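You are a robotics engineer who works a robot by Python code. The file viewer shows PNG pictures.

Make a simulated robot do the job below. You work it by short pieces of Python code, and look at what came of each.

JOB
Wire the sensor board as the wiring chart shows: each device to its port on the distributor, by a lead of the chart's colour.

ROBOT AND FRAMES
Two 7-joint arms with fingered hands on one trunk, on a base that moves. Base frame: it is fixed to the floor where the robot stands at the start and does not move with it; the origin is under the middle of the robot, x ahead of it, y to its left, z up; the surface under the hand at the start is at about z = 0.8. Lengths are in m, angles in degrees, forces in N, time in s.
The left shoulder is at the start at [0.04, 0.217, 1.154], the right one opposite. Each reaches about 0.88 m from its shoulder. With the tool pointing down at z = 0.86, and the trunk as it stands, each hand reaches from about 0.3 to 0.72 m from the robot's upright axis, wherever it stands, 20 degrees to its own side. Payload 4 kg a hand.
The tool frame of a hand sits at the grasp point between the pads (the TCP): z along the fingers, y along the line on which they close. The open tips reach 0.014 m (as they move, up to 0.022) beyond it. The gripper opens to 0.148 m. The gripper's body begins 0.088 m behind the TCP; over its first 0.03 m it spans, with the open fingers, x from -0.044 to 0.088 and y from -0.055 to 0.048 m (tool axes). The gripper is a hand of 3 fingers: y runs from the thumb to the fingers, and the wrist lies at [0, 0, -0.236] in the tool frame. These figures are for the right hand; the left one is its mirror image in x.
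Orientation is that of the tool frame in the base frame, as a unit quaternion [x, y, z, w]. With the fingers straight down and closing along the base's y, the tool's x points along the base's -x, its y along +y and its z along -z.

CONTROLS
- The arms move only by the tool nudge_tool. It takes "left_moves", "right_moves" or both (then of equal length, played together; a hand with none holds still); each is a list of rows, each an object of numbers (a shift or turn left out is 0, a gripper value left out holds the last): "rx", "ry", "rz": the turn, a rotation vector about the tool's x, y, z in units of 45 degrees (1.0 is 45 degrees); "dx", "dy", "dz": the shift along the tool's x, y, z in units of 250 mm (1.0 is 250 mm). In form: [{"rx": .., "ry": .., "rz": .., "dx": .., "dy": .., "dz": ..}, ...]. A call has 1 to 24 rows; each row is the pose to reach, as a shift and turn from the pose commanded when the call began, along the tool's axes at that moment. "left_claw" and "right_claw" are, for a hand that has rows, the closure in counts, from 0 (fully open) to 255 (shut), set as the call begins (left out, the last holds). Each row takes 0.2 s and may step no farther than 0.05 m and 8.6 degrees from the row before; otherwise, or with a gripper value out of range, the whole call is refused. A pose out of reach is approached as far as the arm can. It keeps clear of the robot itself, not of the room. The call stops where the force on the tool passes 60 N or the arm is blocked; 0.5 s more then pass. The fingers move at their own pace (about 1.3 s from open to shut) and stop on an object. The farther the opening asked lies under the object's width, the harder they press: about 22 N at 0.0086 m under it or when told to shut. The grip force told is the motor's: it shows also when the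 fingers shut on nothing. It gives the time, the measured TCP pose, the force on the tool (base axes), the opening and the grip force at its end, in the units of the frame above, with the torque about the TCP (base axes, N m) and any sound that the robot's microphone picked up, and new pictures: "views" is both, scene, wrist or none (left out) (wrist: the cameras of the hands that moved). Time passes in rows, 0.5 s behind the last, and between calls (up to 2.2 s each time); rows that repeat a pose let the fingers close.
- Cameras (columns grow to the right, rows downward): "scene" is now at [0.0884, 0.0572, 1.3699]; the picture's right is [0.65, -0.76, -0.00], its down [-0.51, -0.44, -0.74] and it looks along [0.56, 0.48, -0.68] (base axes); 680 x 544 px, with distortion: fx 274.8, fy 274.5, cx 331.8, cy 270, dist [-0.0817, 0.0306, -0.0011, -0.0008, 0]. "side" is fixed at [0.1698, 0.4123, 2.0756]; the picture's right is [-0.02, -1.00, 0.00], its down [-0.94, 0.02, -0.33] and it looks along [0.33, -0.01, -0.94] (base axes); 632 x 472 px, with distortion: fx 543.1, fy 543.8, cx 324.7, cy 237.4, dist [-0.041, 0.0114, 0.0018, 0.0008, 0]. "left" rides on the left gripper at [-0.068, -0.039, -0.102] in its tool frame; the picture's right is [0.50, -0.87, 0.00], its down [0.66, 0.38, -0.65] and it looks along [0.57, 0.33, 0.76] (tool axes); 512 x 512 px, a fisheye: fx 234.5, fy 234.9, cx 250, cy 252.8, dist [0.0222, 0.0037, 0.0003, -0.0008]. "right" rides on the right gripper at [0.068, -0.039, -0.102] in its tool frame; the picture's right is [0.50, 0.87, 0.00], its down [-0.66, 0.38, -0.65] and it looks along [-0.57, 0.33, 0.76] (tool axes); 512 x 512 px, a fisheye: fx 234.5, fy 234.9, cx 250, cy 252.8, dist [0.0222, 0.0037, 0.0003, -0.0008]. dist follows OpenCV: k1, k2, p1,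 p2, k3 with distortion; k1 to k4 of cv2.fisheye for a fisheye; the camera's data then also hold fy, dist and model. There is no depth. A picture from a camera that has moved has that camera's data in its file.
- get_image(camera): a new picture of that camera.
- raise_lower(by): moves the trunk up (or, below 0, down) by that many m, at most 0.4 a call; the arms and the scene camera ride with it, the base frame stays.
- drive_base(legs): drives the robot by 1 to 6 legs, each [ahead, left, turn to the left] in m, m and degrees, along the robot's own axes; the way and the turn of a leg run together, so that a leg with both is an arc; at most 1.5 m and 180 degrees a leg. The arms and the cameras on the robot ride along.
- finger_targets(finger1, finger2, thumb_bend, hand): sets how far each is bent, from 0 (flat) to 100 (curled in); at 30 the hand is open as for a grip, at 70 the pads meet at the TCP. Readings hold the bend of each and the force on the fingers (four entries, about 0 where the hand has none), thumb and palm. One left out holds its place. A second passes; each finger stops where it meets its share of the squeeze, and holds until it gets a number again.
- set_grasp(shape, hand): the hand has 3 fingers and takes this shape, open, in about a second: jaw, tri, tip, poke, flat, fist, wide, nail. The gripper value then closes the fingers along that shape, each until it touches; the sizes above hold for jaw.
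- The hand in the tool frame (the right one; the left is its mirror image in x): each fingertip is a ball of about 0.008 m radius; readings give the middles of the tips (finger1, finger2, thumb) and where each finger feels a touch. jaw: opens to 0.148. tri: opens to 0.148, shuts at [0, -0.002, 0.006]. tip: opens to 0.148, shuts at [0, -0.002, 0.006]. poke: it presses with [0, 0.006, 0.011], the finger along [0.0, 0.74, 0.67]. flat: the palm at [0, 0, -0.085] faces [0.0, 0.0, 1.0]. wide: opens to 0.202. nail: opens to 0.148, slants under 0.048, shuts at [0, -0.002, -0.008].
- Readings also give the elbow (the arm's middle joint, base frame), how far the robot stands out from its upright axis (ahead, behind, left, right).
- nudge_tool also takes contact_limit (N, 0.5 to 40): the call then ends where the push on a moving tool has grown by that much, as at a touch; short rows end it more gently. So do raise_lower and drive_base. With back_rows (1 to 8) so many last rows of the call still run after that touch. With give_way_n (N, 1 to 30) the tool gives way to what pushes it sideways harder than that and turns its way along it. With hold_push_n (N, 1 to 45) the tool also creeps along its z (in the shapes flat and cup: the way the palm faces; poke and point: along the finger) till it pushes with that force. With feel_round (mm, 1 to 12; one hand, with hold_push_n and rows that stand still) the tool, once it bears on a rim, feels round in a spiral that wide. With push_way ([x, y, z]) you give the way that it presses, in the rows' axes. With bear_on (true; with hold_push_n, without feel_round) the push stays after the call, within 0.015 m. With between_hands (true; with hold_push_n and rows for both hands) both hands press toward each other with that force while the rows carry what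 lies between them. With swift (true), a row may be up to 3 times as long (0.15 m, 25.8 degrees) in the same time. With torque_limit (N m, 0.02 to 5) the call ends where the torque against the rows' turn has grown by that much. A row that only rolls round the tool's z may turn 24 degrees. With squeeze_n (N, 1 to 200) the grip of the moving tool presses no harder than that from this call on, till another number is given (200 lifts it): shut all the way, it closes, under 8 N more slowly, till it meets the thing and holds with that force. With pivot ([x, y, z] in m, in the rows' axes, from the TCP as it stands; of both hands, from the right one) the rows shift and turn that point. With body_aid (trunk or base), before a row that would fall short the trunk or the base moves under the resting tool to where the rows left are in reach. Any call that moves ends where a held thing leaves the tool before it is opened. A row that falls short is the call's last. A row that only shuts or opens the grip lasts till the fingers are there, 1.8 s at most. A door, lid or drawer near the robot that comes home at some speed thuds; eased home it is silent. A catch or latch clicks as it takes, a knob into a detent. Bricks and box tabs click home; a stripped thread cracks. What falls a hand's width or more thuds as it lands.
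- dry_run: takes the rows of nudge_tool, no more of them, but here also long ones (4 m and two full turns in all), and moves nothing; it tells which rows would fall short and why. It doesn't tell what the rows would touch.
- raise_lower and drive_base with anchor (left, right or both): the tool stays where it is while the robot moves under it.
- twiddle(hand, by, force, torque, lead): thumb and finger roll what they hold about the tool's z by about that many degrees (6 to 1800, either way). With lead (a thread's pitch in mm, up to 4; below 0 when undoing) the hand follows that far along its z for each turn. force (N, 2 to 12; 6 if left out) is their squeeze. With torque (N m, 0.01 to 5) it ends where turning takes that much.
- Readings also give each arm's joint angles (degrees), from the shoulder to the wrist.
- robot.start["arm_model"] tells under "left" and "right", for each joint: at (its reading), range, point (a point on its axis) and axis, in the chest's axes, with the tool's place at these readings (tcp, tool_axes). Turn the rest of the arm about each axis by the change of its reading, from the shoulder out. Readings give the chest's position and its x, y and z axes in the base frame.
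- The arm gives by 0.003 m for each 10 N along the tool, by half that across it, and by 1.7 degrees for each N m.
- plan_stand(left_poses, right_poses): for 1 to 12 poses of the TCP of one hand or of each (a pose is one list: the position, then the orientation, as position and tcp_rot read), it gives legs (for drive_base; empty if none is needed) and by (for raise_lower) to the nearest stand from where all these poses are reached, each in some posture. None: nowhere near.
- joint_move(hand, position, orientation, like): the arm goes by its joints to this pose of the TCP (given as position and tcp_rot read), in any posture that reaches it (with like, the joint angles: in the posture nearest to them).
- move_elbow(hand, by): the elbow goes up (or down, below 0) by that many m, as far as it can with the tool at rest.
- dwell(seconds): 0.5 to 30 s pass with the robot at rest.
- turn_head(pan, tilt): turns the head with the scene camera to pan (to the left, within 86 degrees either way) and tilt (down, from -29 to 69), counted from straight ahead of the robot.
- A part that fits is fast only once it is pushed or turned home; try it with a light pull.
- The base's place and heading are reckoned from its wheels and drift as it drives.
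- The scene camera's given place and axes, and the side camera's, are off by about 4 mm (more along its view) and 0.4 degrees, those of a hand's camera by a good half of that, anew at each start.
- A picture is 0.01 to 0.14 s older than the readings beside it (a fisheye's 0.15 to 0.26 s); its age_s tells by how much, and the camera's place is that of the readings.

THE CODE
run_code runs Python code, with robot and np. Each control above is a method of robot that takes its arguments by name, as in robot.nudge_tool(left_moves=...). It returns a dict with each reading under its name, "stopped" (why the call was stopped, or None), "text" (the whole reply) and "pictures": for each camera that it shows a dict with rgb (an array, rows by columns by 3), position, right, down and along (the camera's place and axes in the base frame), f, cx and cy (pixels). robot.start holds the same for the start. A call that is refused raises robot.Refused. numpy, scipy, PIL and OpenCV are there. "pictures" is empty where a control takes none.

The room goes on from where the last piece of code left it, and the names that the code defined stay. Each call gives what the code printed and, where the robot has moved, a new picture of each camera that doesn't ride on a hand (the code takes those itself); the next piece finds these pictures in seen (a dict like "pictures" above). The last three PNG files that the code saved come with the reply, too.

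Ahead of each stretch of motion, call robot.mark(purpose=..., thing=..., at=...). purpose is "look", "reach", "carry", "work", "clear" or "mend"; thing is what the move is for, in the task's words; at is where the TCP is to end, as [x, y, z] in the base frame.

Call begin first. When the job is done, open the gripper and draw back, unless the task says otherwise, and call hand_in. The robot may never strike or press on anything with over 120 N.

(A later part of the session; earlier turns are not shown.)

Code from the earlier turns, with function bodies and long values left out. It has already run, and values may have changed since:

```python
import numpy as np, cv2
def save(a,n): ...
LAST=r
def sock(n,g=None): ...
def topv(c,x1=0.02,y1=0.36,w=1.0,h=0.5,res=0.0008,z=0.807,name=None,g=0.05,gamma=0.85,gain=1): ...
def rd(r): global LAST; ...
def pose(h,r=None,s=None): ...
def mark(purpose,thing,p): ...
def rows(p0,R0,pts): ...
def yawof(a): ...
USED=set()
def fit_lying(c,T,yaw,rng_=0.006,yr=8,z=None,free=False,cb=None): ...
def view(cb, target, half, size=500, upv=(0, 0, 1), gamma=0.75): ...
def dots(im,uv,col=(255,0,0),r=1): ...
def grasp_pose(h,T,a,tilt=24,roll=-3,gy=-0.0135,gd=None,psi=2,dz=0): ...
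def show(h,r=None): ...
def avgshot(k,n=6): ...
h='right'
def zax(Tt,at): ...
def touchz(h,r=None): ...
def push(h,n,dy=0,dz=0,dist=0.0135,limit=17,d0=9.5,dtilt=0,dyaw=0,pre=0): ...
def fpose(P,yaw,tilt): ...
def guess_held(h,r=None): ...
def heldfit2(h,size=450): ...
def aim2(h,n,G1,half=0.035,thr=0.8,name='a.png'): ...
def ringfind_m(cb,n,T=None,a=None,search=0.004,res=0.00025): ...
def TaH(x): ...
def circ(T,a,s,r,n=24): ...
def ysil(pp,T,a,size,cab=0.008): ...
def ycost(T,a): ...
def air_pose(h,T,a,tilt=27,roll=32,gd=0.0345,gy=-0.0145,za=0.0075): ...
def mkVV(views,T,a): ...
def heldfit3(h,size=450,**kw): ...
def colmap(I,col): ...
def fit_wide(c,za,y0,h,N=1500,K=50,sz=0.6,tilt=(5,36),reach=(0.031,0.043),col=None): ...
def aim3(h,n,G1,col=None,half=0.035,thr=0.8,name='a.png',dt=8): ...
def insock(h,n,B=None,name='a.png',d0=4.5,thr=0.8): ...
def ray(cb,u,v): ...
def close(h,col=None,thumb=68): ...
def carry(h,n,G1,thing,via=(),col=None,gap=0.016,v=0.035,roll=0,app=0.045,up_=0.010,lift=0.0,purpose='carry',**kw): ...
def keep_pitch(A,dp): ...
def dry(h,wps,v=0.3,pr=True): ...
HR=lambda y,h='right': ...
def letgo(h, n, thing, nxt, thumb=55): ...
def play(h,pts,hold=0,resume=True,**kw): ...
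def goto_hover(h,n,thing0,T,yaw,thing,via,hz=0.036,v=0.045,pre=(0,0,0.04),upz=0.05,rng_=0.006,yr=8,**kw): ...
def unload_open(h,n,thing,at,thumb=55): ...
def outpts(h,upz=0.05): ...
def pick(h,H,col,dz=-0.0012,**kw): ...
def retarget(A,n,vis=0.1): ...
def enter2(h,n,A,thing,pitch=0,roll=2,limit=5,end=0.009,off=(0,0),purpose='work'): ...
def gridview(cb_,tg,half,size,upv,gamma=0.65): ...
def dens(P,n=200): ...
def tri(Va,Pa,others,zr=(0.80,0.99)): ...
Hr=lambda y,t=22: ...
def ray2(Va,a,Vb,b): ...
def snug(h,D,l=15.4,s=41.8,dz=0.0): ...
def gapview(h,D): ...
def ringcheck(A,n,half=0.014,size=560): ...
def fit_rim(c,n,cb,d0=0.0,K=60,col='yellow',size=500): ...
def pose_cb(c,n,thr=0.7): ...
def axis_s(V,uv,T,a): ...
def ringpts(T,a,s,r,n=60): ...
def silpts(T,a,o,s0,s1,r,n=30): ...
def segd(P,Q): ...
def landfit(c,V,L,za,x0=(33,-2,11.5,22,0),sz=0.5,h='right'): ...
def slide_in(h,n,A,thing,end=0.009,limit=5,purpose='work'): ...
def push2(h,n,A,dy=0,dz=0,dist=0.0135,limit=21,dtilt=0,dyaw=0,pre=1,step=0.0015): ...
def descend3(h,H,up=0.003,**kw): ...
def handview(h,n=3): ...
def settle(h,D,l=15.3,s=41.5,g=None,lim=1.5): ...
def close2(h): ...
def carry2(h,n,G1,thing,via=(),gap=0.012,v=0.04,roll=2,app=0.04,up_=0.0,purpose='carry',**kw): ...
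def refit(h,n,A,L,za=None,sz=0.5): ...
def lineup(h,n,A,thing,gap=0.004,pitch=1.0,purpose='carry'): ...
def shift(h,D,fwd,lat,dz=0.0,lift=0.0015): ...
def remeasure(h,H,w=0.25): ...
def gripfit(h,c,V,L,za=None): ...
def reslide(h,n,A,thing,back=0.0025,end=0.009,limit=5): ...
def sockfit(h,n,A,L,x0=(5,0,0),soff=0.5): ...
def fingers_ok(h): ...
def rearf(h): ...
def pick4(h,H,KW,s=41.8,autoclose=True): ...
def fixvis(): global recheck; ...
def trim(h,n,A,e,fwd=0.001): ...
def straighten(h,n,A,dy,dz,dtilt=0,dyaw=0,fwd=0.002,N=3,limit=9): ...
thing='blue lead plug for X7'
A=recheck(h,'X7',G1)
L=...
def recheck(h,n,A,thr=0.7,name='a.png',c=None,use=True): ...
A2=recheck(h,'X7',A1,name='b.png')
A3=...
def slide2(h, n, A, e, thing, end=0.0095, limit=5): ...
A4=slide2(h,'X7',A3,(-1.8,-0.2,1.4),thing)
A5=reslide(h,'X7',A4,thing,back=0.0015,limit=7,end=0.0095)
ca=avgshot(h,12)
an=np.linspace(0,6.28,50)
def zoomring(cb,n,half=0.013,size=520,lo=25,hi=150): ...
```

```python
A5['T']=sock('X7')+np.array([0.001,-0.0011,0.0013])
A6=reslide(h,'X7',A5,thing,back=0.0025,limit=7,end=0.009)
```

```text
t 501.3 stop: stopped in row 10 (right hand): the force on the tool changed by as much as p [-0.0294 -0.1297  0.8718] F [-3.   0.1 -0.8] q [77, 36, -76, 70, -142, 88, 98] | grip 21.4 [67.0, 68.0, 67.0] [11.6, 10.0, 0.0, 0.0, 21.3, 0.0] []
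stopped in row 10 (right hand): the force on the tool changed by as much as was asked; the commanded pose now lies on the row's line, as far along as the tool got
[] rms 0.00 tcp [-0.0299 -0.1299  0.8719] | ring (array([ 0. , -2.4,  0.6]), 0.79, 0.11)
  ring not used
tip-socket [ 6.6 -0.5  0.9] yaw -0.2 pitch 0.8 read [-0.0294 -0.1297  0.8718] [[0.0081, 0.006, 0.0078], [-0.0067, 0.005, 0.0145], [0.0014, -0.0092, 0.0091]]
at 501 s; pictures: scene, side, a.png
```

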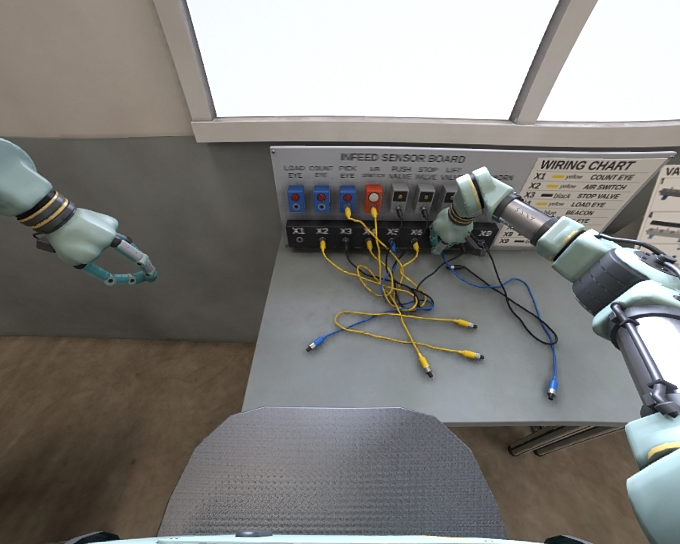

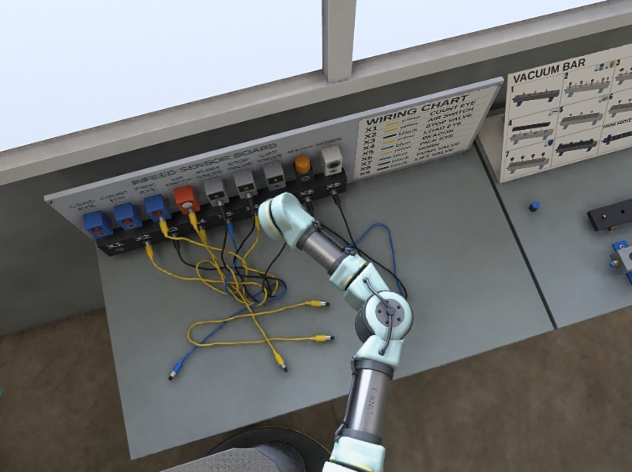

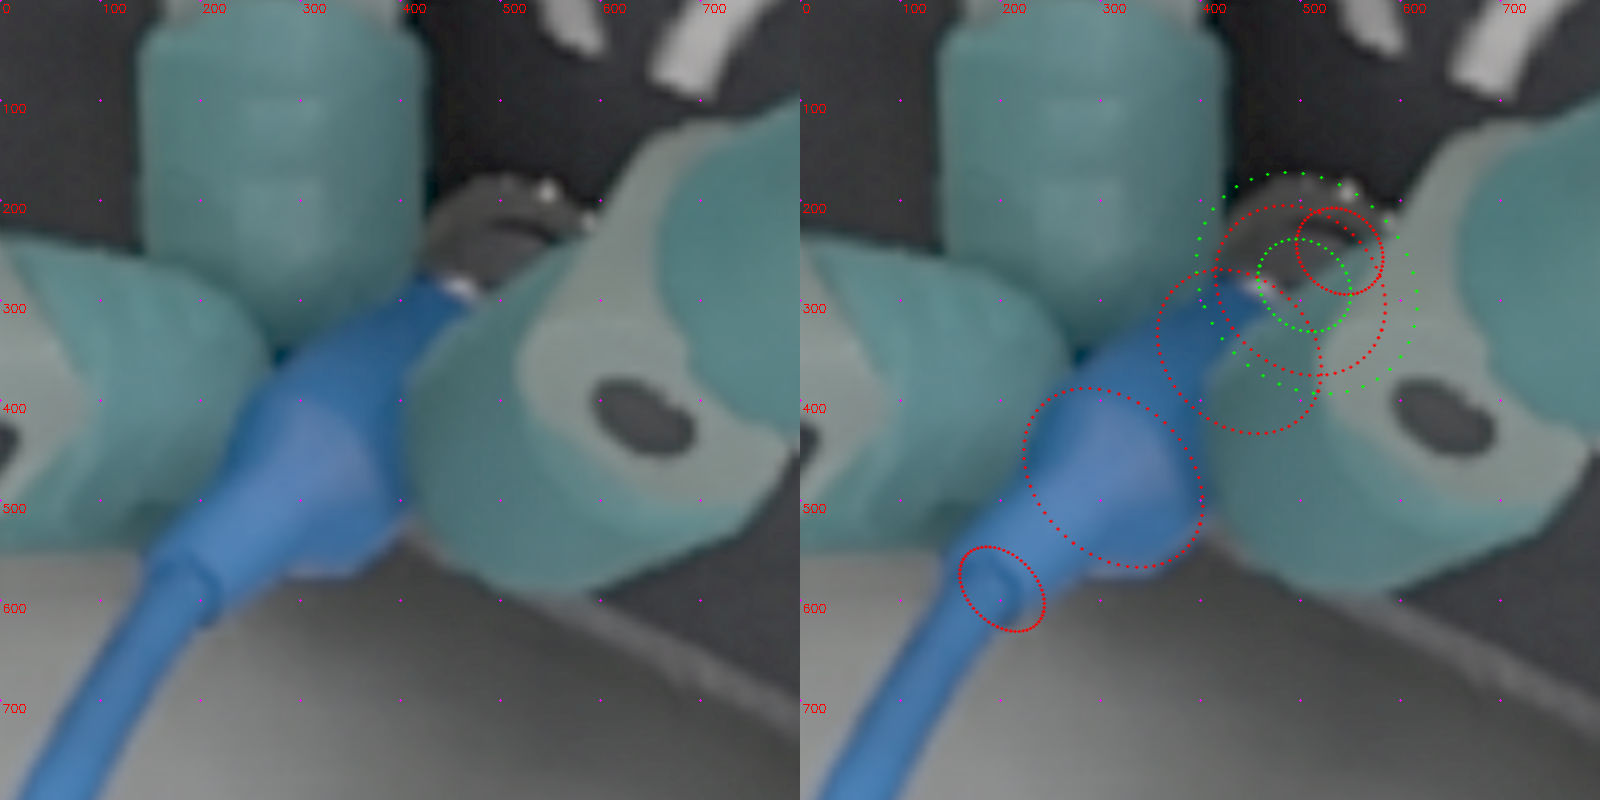

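```python
import inspect
names=['push2','sockfit','straighten','goto_hover','seeplug','pick4','descend3','settle','close2','shift','gripfit','carry2','refit','lineup','recheck','trim','slide2','slide_in','reslide','zoomring','unload_open','outpts','play','path','move','dry','handR','HR','grasp_pose','gridview','tri','avgshot','hshot','handview','topv','view','rd','show','heard','mark','pose','rows','drive','fingers_ok','gapview','sock','dirv']
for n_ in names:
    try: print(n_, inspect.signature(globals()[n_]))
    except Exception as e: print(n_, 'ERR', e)
print(pose(h))
print({k:(v if np.size(v)<12 else type(v)) for k,v in A6.items()})
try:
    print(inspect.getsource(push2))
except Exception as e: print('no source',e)
print(USED)
```

```text
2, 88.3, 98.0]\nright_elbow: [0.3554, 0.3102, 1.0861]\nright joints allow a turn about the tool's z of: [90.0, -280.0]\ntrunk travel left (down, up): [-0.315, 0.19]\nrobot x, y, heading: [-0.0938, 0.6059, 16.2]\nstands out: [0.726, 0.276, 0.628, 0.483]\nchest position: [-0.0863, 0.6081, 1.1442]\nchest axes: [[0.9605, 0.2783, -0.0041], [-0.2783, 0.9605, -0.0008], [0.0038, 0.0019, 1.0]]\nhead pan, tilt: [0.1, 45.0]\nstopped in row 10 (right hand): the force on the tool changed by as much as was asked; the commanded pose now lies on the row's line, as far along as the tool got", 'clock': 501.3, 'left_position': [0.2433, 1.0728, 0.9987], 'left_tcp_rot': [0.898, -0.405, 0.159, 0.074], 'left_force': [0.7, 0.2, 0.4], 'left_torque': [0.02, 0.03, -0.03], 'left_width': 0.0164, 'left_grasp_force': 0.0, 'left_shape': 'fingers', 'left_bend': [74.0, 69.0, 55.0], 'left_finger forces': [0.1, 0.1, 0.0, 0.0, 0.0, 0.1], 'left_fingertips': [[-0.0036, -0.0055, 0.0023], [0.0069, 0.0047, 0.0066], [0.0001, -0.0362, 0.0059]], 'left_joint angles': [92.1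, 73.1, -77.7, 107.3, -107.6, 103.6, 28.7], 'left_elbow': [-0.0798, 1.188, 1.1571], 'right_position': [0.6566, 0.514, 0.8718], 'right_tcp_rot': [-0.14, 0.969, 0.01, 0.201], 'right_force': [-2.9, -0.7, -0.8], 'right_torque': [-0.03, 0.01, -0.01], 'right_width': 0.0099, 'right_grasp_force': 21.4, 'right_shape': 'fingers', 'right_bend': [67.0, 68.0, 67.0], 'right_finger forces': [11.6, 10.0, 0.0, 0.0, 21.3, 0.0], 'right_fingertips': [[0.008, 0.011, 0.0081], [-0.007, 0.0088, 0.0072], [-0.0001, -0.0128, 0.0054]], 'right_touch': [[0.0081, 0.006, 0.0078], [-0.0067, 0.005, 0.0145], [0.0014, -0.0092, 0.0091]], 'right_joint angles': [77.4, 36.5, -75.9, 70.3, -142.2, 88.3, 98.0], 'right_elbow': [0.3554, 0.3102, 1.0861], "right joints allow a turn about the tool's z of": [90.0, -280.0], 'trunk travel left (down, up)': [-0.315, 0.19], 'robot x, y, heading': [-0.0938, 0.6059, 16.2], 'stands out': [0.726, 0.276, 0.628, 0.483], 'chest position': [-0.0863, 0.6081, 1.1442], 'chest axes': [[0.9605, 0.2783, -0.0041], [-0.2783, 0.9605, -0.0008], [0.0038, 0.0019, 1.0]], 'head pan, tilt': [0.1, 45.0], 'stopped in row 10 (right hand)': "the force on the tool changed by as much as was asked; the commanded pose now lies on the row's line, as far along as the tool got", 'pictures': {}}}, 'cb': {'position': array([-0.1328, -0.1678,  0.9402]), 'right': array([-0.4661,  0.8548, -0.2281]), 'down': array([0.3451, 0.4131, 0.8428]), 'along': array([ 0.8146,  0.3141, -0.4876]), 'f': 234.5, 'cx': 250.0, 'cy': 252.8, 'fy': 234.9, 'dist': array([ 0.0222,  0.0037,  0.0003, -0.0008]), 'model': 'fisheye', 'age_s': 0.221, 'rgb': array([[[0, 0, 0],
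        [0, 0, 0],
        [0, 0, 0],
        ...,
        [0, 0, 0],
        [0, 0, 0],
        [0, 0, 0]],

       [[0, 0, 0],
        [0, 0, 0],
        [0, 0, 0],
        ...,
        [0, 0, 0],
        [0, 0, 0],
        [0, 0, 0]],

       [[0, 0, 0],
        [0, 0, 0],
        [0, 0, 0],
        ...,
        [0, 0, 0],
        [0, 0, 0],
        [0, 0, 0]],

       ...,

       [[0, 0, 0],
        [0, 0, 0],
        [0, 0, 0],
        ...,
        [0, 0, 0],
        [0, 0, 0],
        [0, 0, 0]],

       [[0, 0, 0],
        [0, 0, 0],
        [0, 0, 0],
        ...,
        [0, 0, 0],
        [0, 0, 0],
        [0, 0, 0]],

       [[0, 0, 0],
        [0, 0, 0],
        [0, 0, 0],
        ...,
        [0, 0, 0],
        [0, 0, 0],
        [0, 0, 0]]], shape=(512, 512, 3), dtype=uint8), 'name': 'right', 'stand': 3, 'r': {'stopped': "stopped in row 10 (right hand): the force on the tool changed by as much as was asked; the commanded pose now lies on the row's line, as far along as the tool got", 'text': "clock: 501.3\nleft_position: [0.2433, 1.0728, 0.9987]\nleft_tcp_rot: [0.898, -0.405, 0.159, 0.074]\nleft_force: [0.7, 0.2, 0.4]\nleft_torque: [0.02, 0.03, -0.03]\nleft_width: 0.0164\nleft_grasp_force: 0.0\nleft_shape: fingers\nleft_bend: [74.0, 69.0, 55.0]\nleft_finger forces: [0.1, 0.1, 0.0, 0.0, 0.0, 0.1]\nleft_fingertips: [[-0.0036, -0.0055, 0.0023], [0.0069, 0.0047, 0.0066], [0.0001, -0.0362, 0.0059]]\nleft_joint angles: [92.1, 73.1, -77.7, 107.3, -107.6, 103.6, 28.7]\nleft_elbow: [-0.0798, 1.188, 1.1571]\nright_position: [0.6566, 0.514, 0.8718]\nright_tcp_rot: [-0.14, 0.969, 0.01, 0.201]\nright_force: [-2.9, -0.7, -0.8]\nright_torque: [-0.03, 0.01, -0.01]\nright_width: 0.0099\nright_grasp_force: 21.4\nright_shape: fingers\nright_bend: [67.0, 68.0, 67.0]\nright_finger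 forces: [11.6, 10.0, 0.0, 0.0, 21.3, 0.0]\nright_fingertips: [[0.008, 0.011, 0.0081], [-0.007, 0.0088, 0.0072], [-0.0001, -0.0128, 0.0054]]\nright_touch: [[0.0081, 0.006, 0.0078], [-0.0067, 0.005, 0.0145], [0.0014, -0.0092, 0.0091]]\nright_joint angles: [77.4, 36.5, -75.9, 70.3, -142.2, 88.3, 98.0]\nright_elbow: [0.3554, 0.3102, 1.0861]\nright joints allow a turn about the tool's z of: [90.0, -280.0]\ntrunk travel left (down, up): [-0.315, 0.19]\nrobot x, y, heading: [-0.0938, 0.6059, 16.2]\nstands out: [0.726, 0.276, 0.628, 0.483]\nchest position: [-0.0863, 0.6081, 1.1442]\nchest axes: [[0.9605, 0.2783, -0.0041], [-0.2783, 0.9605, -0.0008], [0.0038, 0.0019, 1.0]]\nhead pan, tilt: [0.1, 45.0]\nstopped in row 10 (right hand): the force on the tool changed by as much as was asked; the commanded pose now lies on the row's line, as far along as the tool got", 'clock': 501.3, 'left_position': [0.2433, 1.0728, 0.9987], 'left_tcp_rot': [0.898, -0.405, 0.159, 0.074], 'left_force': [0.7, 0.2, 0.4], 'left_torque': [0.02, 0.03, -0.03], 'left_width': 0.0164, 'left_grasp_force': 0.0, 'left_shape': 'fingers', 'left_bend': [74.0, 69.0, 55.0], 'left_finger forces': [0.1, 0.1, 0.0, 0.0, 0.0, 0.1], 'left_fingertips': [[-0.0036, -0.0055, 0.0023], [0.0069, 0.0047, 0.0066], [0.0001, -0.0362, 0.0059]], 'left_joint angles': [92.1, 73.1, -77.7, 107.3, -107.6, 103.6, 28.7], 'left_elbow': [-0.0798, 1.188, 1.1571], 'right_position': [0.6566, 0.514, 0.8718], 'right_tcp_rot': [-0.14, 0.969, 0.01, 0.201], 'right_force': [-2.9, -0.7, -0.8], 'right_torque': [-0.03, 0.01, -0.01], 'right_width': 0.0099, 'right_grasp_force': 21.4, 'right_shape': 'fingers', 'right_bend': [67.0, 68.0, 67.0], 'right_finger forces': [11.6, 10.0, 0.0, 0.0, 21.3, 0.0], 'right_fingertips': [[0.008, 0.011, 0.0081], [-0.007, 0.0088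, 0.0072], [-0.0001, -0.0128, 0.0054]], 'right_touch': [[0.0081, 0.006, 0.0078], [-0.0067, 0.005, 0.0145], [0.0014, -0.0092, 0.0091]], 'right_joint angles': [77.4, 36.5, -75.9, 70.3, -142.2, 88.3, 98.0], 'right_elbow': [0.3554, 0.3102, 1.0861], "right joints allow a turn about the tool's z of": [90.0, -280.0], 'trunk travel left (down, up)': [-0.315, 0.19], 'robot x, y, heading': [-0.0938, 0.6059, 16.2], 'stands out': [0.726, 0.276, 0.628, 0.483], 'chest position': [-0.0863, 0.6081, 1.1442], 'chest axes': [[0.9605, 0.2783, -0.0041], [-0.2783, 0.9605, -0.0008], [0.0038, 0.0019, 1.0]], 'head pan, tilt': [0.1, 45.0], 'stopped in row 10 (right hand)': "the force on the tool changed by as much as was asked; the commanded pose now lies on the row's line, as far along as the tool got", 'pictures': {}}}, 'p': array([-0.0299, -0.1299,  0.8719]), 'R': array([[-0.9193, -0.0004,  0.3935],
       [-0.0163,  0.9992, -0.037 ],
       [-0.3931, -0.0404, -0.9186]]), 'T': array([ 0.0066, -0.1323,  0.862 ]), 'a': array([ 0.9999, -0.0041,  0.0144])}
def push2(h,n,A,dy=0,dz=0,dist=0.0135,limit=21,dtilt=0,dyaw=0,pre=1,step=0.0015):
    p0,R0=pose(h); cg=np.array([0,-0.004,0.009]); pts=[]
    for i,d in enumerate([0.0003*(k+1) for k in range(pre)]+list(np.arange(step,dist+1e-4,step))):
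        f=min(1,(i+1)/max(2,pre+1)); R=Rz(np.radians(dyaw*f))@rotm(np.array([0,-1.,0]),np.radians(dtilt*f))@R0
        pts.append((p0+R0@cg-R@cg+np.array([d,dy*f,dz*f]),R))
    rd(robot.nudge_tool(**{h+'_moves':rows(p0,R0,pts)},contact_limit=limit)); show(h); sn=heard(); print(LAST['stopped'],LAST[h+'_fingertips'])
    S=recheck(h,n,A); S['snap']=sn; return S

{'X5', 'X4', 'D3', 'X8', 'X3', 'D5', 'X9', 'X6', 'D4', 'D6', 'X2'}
at 501 s; pictures: none, as the robot has not moved
```

```python
mark('work',thing,pose(h)[0]+[0.004,0,0])
S=push2(h,'X7',A6,dy=0,dz=-0.0004,dtilt=0.5,dist=0.0105,limit=18,pre=0); print(S['snap'])
```

```text
t 503.3 stop: - p [-0.0237 -0.1291  0.871 ] F [-11.3   0.5   2.4] q [77, 35, -76, 68, -142, 87, 97] | grip 14.3 [67.0, 69.0, 67.0] [7.2, 7.4, 0.1, 0.0, 13.5, 0.0] ['heard: snap']
None [[0.0097, 0.0101, 0.0083], [-0.0064, 0.0096, 0.0062], [0.0005, -0.0148, 0.0064]]
[] rms 0.00 tcp [-0.0234 -0.1278  0.872 ] | ring (array([ 0. , -0.4,  1.4]), 0.83, 0.06)
  ring not used
tip-socket [13.2  1.6  1.3] yaw -0.2 pitch 1.1 read [-0.0237 -0.1291  0.871 ] [[0.0092, 0.0051, 0.0077], [-0.0063, 0.0043, 0.0139], [0.0008, -0.0102, 0.009]]
['heard: snap']
at 503 s; pictures: scene, side, a.png
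```

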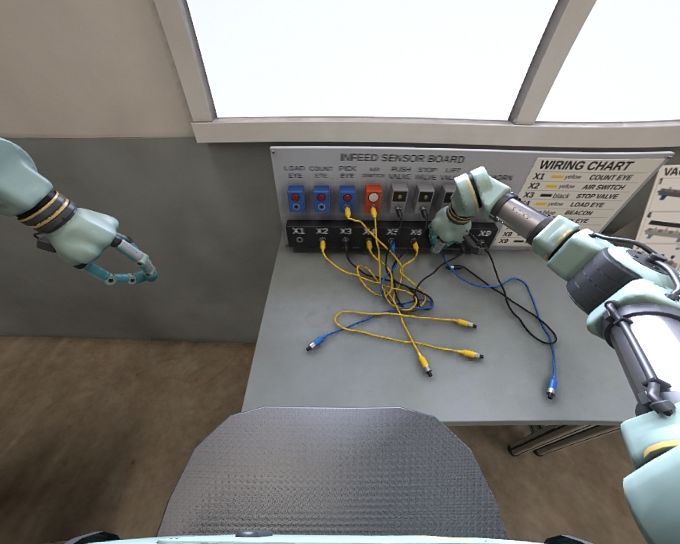

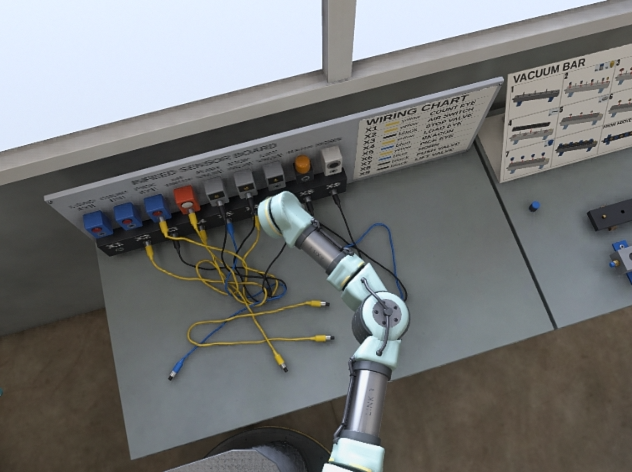

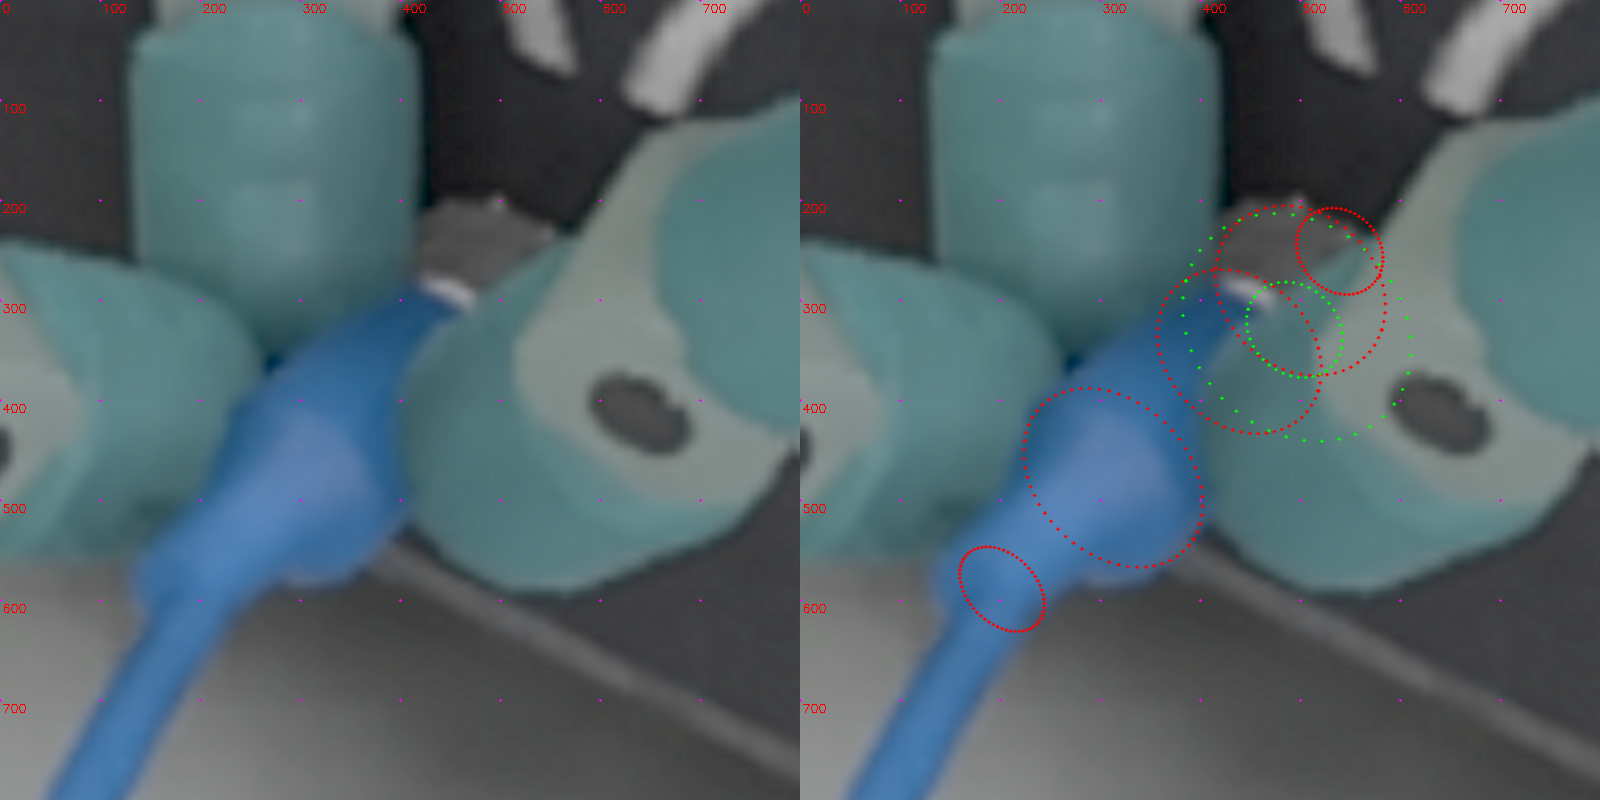

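```python
cs=avgshot('scene',8); cd=avgshot('side',8)
i1=topv(cs,0.02,0.05,0.52,0.56,0.0007,g=0.05,z=0.806); i2=topv(cd,0.02,0.05,0.52,0.56,0.0007,g=0.05,z=0.806)
save(np.hstack([i1,i2]),'a.png')
ch=avgshot(h,3); save(ch['rgb'],'b.png')
```

```text
at 503 s; pictures: a.png, b.png
```

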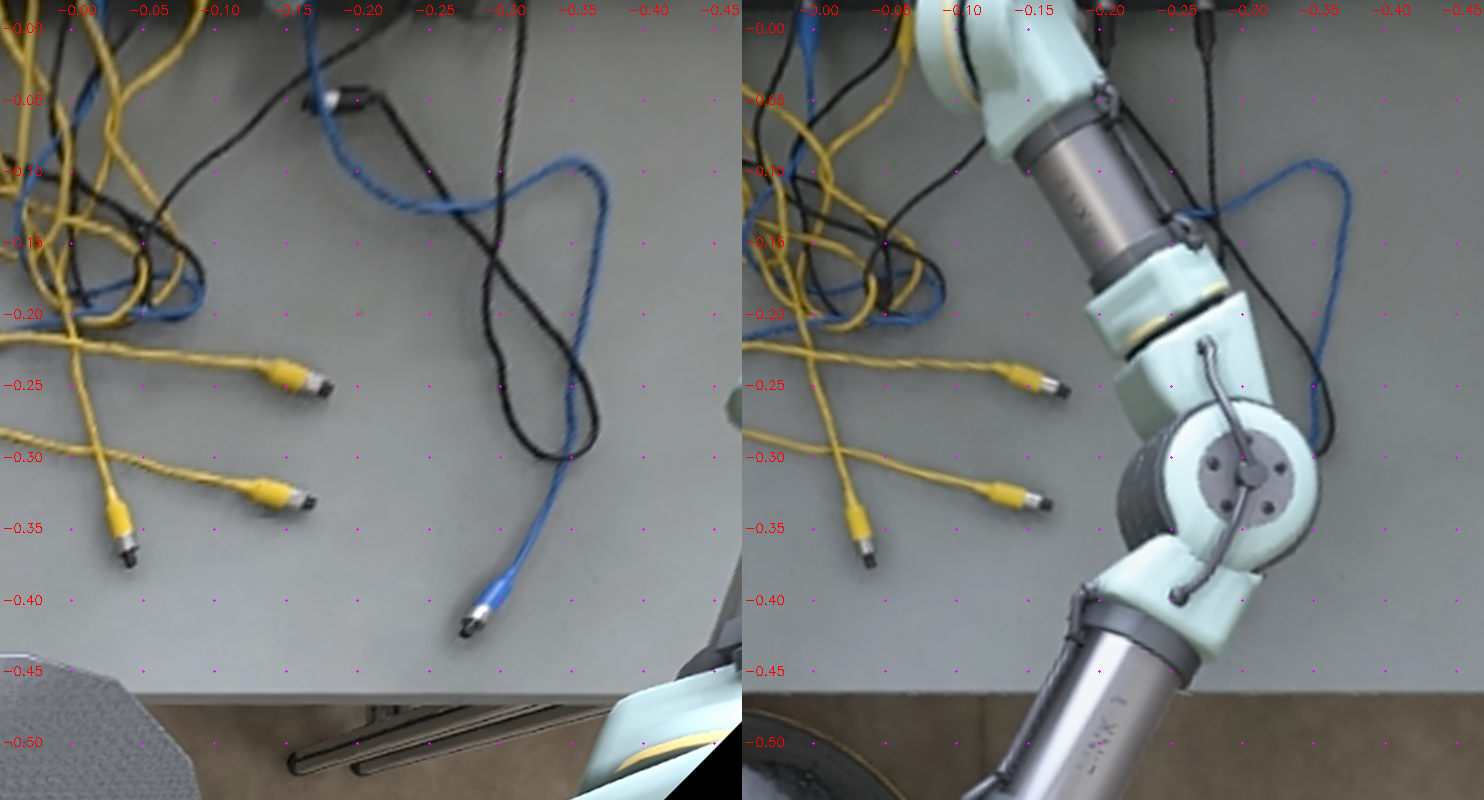

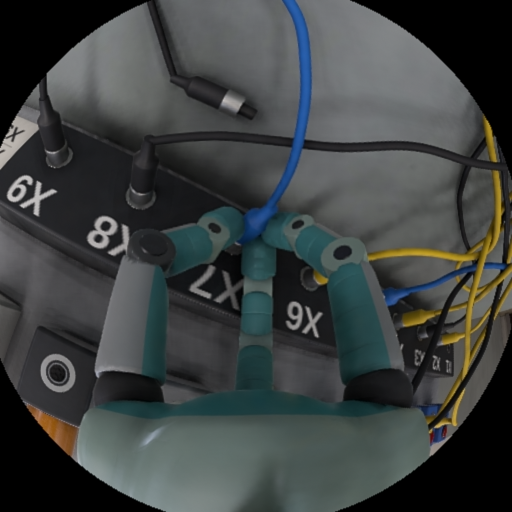

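```python
T,a,s=fit_lying(cs,np.array([-0.425,-0.275,0.807]),144,0.008,10); print(T,yawof(a),s)
thing0=thing; thing='blue lead plug for HORN'
KW=dict(psi=4,gd=0.0345,gy=-0.014)
pg,R=grasp_pose(h,np.array([T[0],T[1],0.807]),a,**KW)
via=[((-0.14,-0.17,0.945),22),((-0.28,-0.25,0.925),90)]
dry(h,[(np.array(q),HR(y)) for q,y in via]+[(pg+[0,0,0.036],R),(pg,R)])
```

```text
[-0.4249 -0.2736  0.807 ] 142.64960565938873 2.8048189281977907
6 every row is in reach
at 503 s; pictures: scene, side
```

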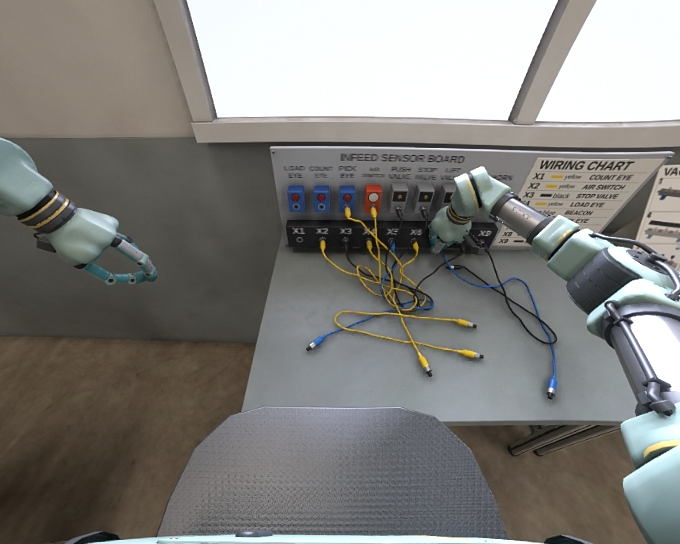

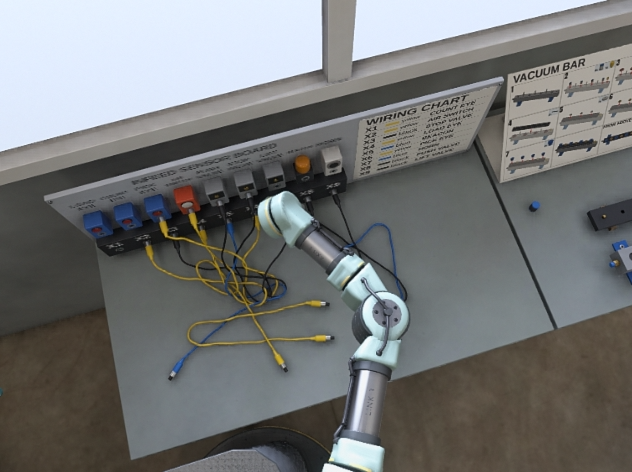

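```python
H=goto_hover(h,'X7',thing0,T,143,thing,via=via,pre=(0.008,0,0.03),upz=0.04,rng_=0.007,**KW); print(fingers_ok(h),LAST[h+'_fingertips'])
```

```text
t 504.2 stop: - p [-0.0255 -0.1261  0.8729] F [ 1.2 -1.7  3.2] q [77, 36, -76, 70, -143, 88, 98] | grip 18.6 [68.0, 69.0, 68.0] [9.9, 7.3, 0.0, 0.0, 20.9, 0.1] []
t 505.6 stop: - p [-0.0272 -0.1258  0.8728] F [0.  1.3 0.6] q [77, 36, -76, 70, -143, 88, 98] | grip 1.1 [69.0, 70.0, 54.0] [1.9, 0.1, 0.0, 0.0, 0.1, 0.1] []
t 509.2 stop: - p [-0.2235 -0.2206  0.931 ] F [ 1.  -0.1  0.3] q [77, 71, -72, 95, -106, 92, 22] | grip 0.1 [70.0, 70.0, 55.0] [0.1, 0.1, 0.0, 0.0, 0.0, 0.0] []
t 511.9 stop: - p [-0.4034 -0.3065  0.8509] F [ 0.3 -0.1  0. ] q [75, 82, -86, 97, -110, 112, -72] | grip 0.0 [70.0, 70.0, 55.0] [0.1, 0.0, 0.0, 0.0, 0.0, 0.0] []
plug [-0.426  -0.2742  0.8076] yaw 143.2 pitch 0.0 s 2.84 []
True [[0.0082, 0.0042, 0.0061], [-0.0073, 0.0035, 0.0062], [-0.0008, -0.036, 0.0068]]
at 512 s; pictures: scene, side, a.png
```

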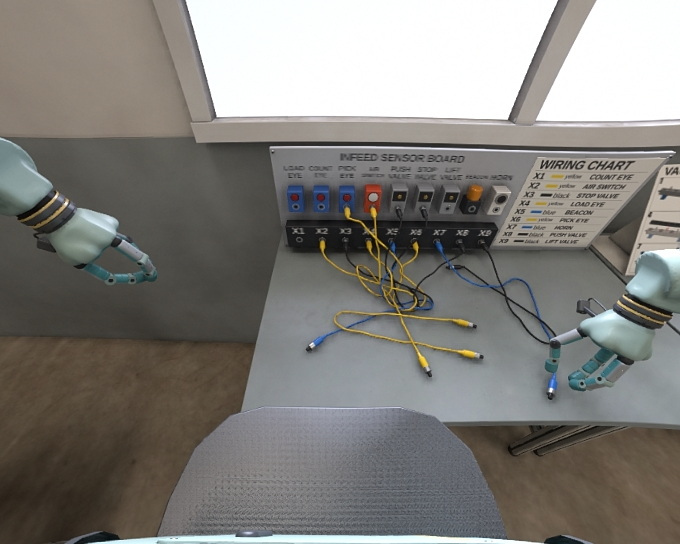

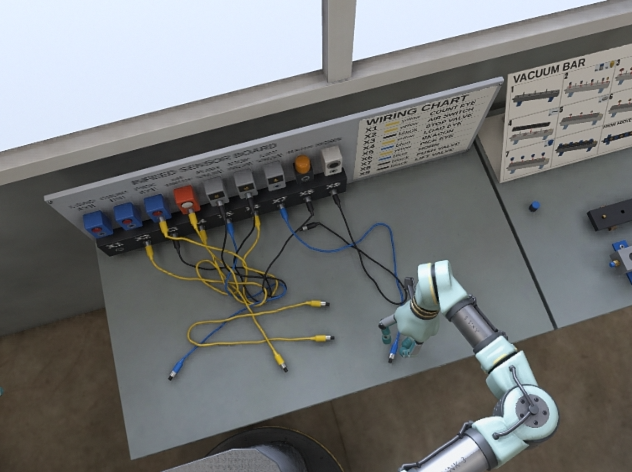

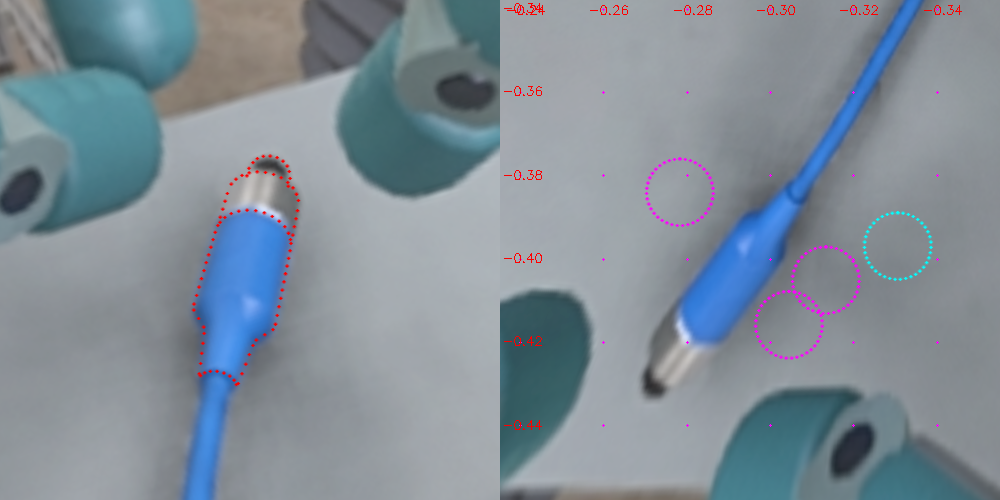

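```python
D,c,V=pick4(h,H,KW,s=40.0)
```

```text
t 513.3 stop: - p [-0.406  -0.3066  0.8173] F [-0.4  1.2  0.8] q [70, 81, -88, 96, -108, 105, -70] | grip 0.1 [70.0, 70.0, 55.0] [0.1, 0.0, 0.0, 0.0, 0.1, 0.1] []
plug [-0.4252 -0.2712  0.8077] yaw 143.0 s 2.55, axial vs before 1.2 tips s,l,u [[40.6, 19.3, 2.4], [26.7, 18.6, 8.6], [36.5, -21.4, 5.6]]
[[0.0082, 0.0042, 0.0061], [-0.0073, 0.0035, 0.0062], [-0.0008, -0.036, 0.0068]] None
shift [2.1 3.4 0. ] down to 4.2
t 514.8 stop: stopped in row 5 (right hand): the force on the tool changed by as much as  p [-0.4031 -0.3025  0.8167] F [0.2 0.1 1.5] q [70, 81, -87, 96, -108, 105, -70] | grip 1.3 [70.0, 69.0, 55.0] [2.4, 0.0, 0.0, 0.0, 0.1, 0.1] []
plug [-0.4271 -0.2696  0.8074] yaw 142.7 s 2.51, axial vs before 2.8 tips s,l,u [[43.9, 15.3, 1.5], [30.0, 14.7, 7.7], [39.5, -25.4, 4.7]]
[[0.0073, 0.0039, 0.0068], [-0.0079, 0.0039, 0.0062], [-0.0008, -0.036, 0.0068]] [[0.0047, 0.0011, 0.013], None, None]
NOT CLOSED
at 515 s; pictures: scene, side, a.png, b.png
```

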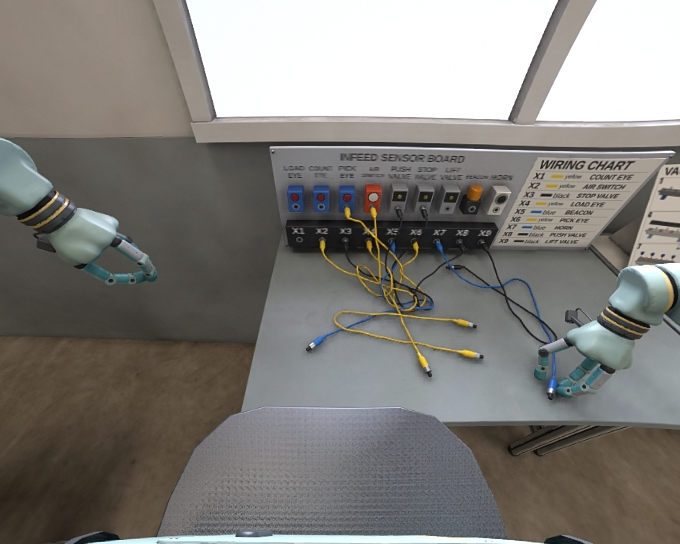

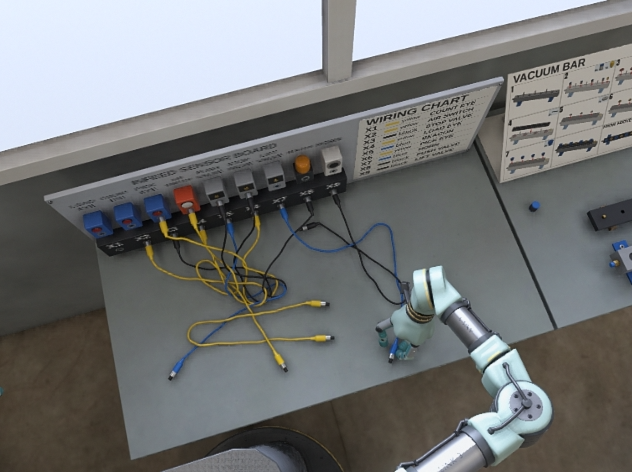

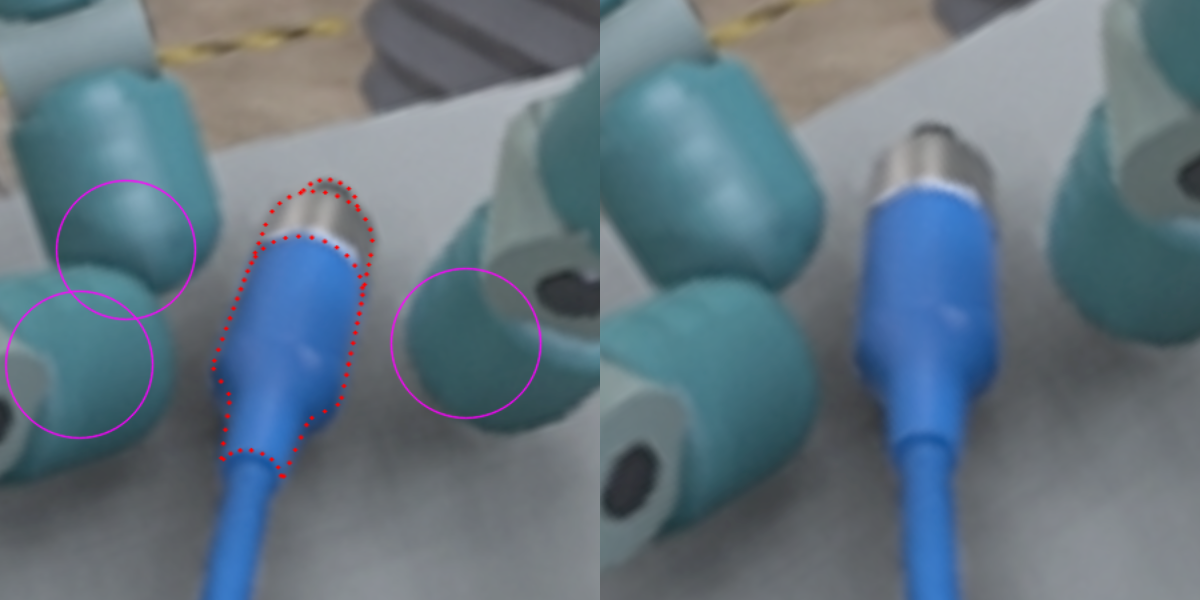

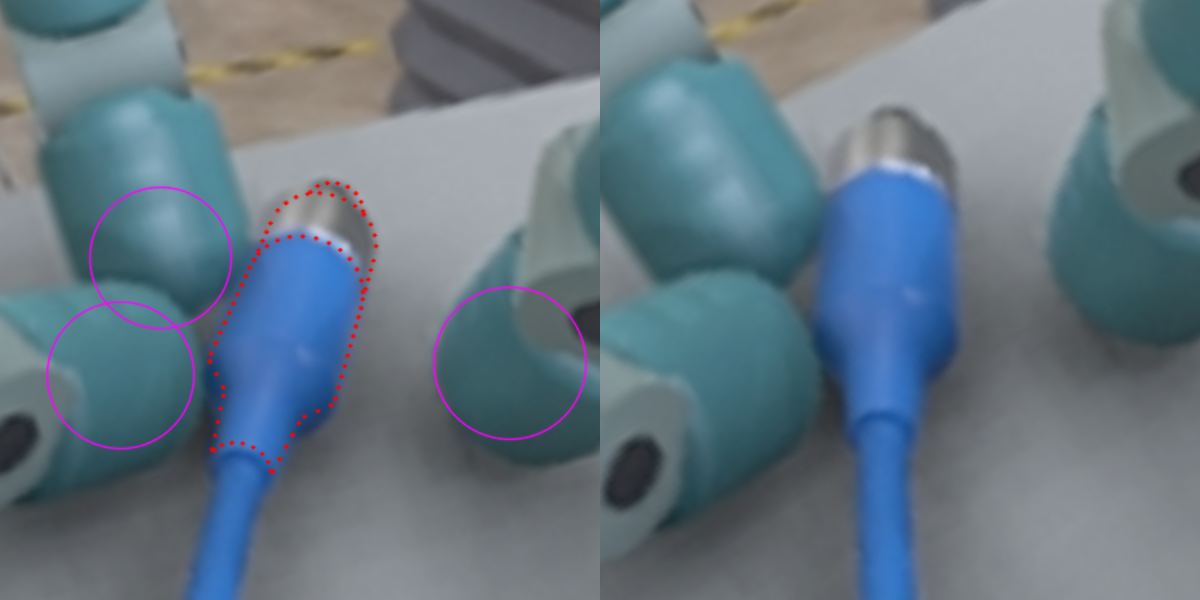

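```python
D=shift(h,D,2.5,0,0.2,lift=0.0012)
```

```text
t 516.0 stop: - p [-0.4069 -0.3011  0.8182] F [-0.6 -0.3  0.7] q [70, 81, -87, 97, -108, 105, -69] | grip 0.0 [70.0, 69.0, 55.0] [0.0, 0.1, 0.0, 0.0, 0.0, 0.1] []
plug [-0.4281 -0.2701  0.8063] yaw 143.4 s 2.55, axial vs before 0.4 tips s,l,u [[39.8, 15.5, 1.9], [25.9, 14.7, 8.1], [35.9, -25.2, 5.1]]
[[0.0062, 0.0033, 0.0073], [-0.0079, 0.0039, 0.0062], [-0.0008, -0.036, 0.0068]] None
at 516 s; pictures: scene, side, b.png
```

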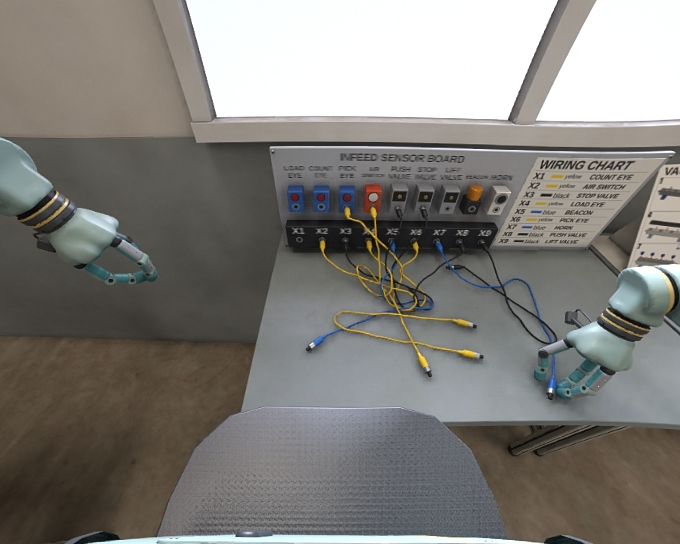

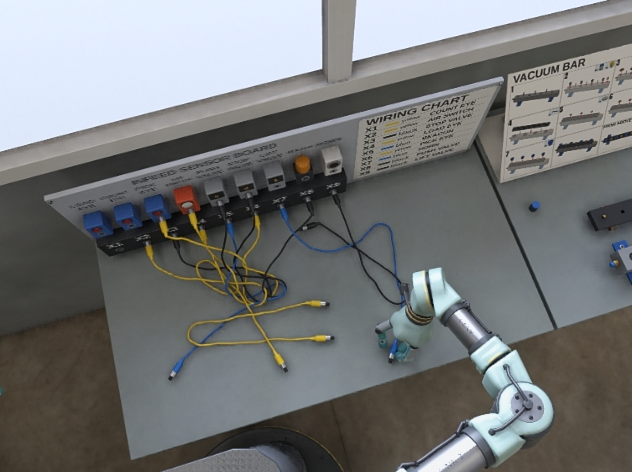

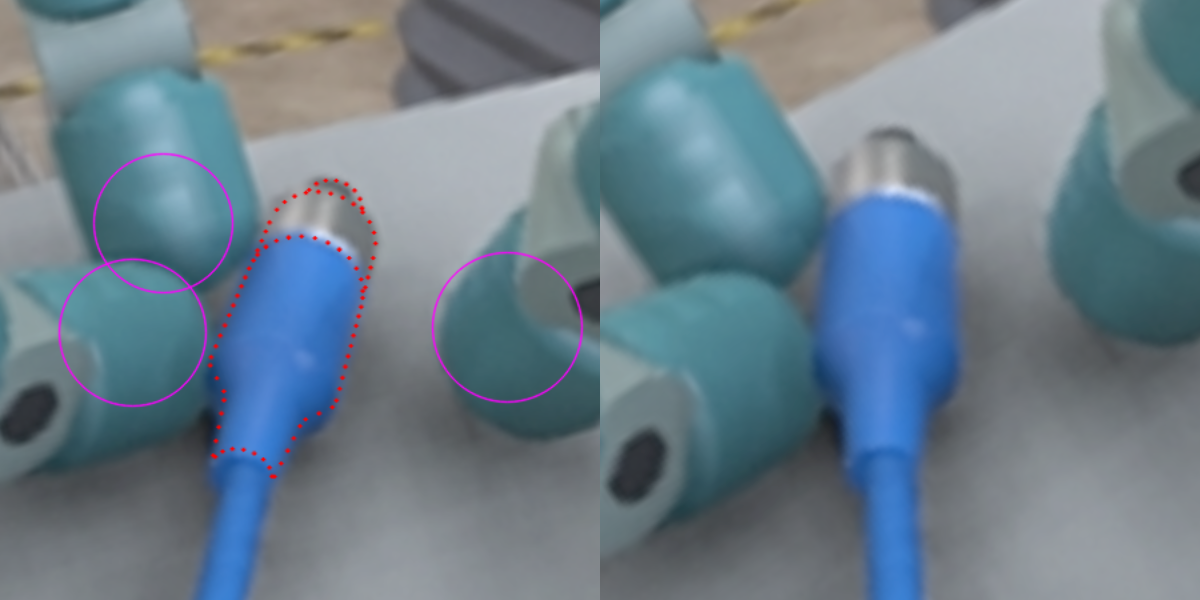

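```python
c,V=close2(h); print(L)
```

```text
t 517.4 stop: - p [-0.4061 -0.2994  0.8179] F [0.5 0.3 2. ] q [70, 81, -87, 97, -108, 105, -69] | grip 24.2 [68.0, 68.0, 68.0] [14.2, 10.8, 0.0, 0.1, 22.7, 0.1] []
[[0.0064, 0.0104, 0.0073], [-0.0073, 0.0095, 0.0071], [0.0004, -0.0143, 0.0071]] [[0.0074, 0.0049, 0.0092], [-0.0075, 0.0049, 0.0126], [0.0011, -0.0101, 0.0077]] tz 0.0098
{'boot': [(161, 580), (168, 555), (190, 547), (220, 567), (235, 600)], 'bound': [(420, 266), (445, 266), (475, 284), (500, 305)], 'nut': [(470, 208), (505, 208), (540, 224), (563, 247)], 'nose': [(535, 211), (560, 223), (577, 245)], 'sh': [(320, 562), (350, 563), (390, 545), (412, 510)]}
at 517 s; pictures: scene, side, a.png
```

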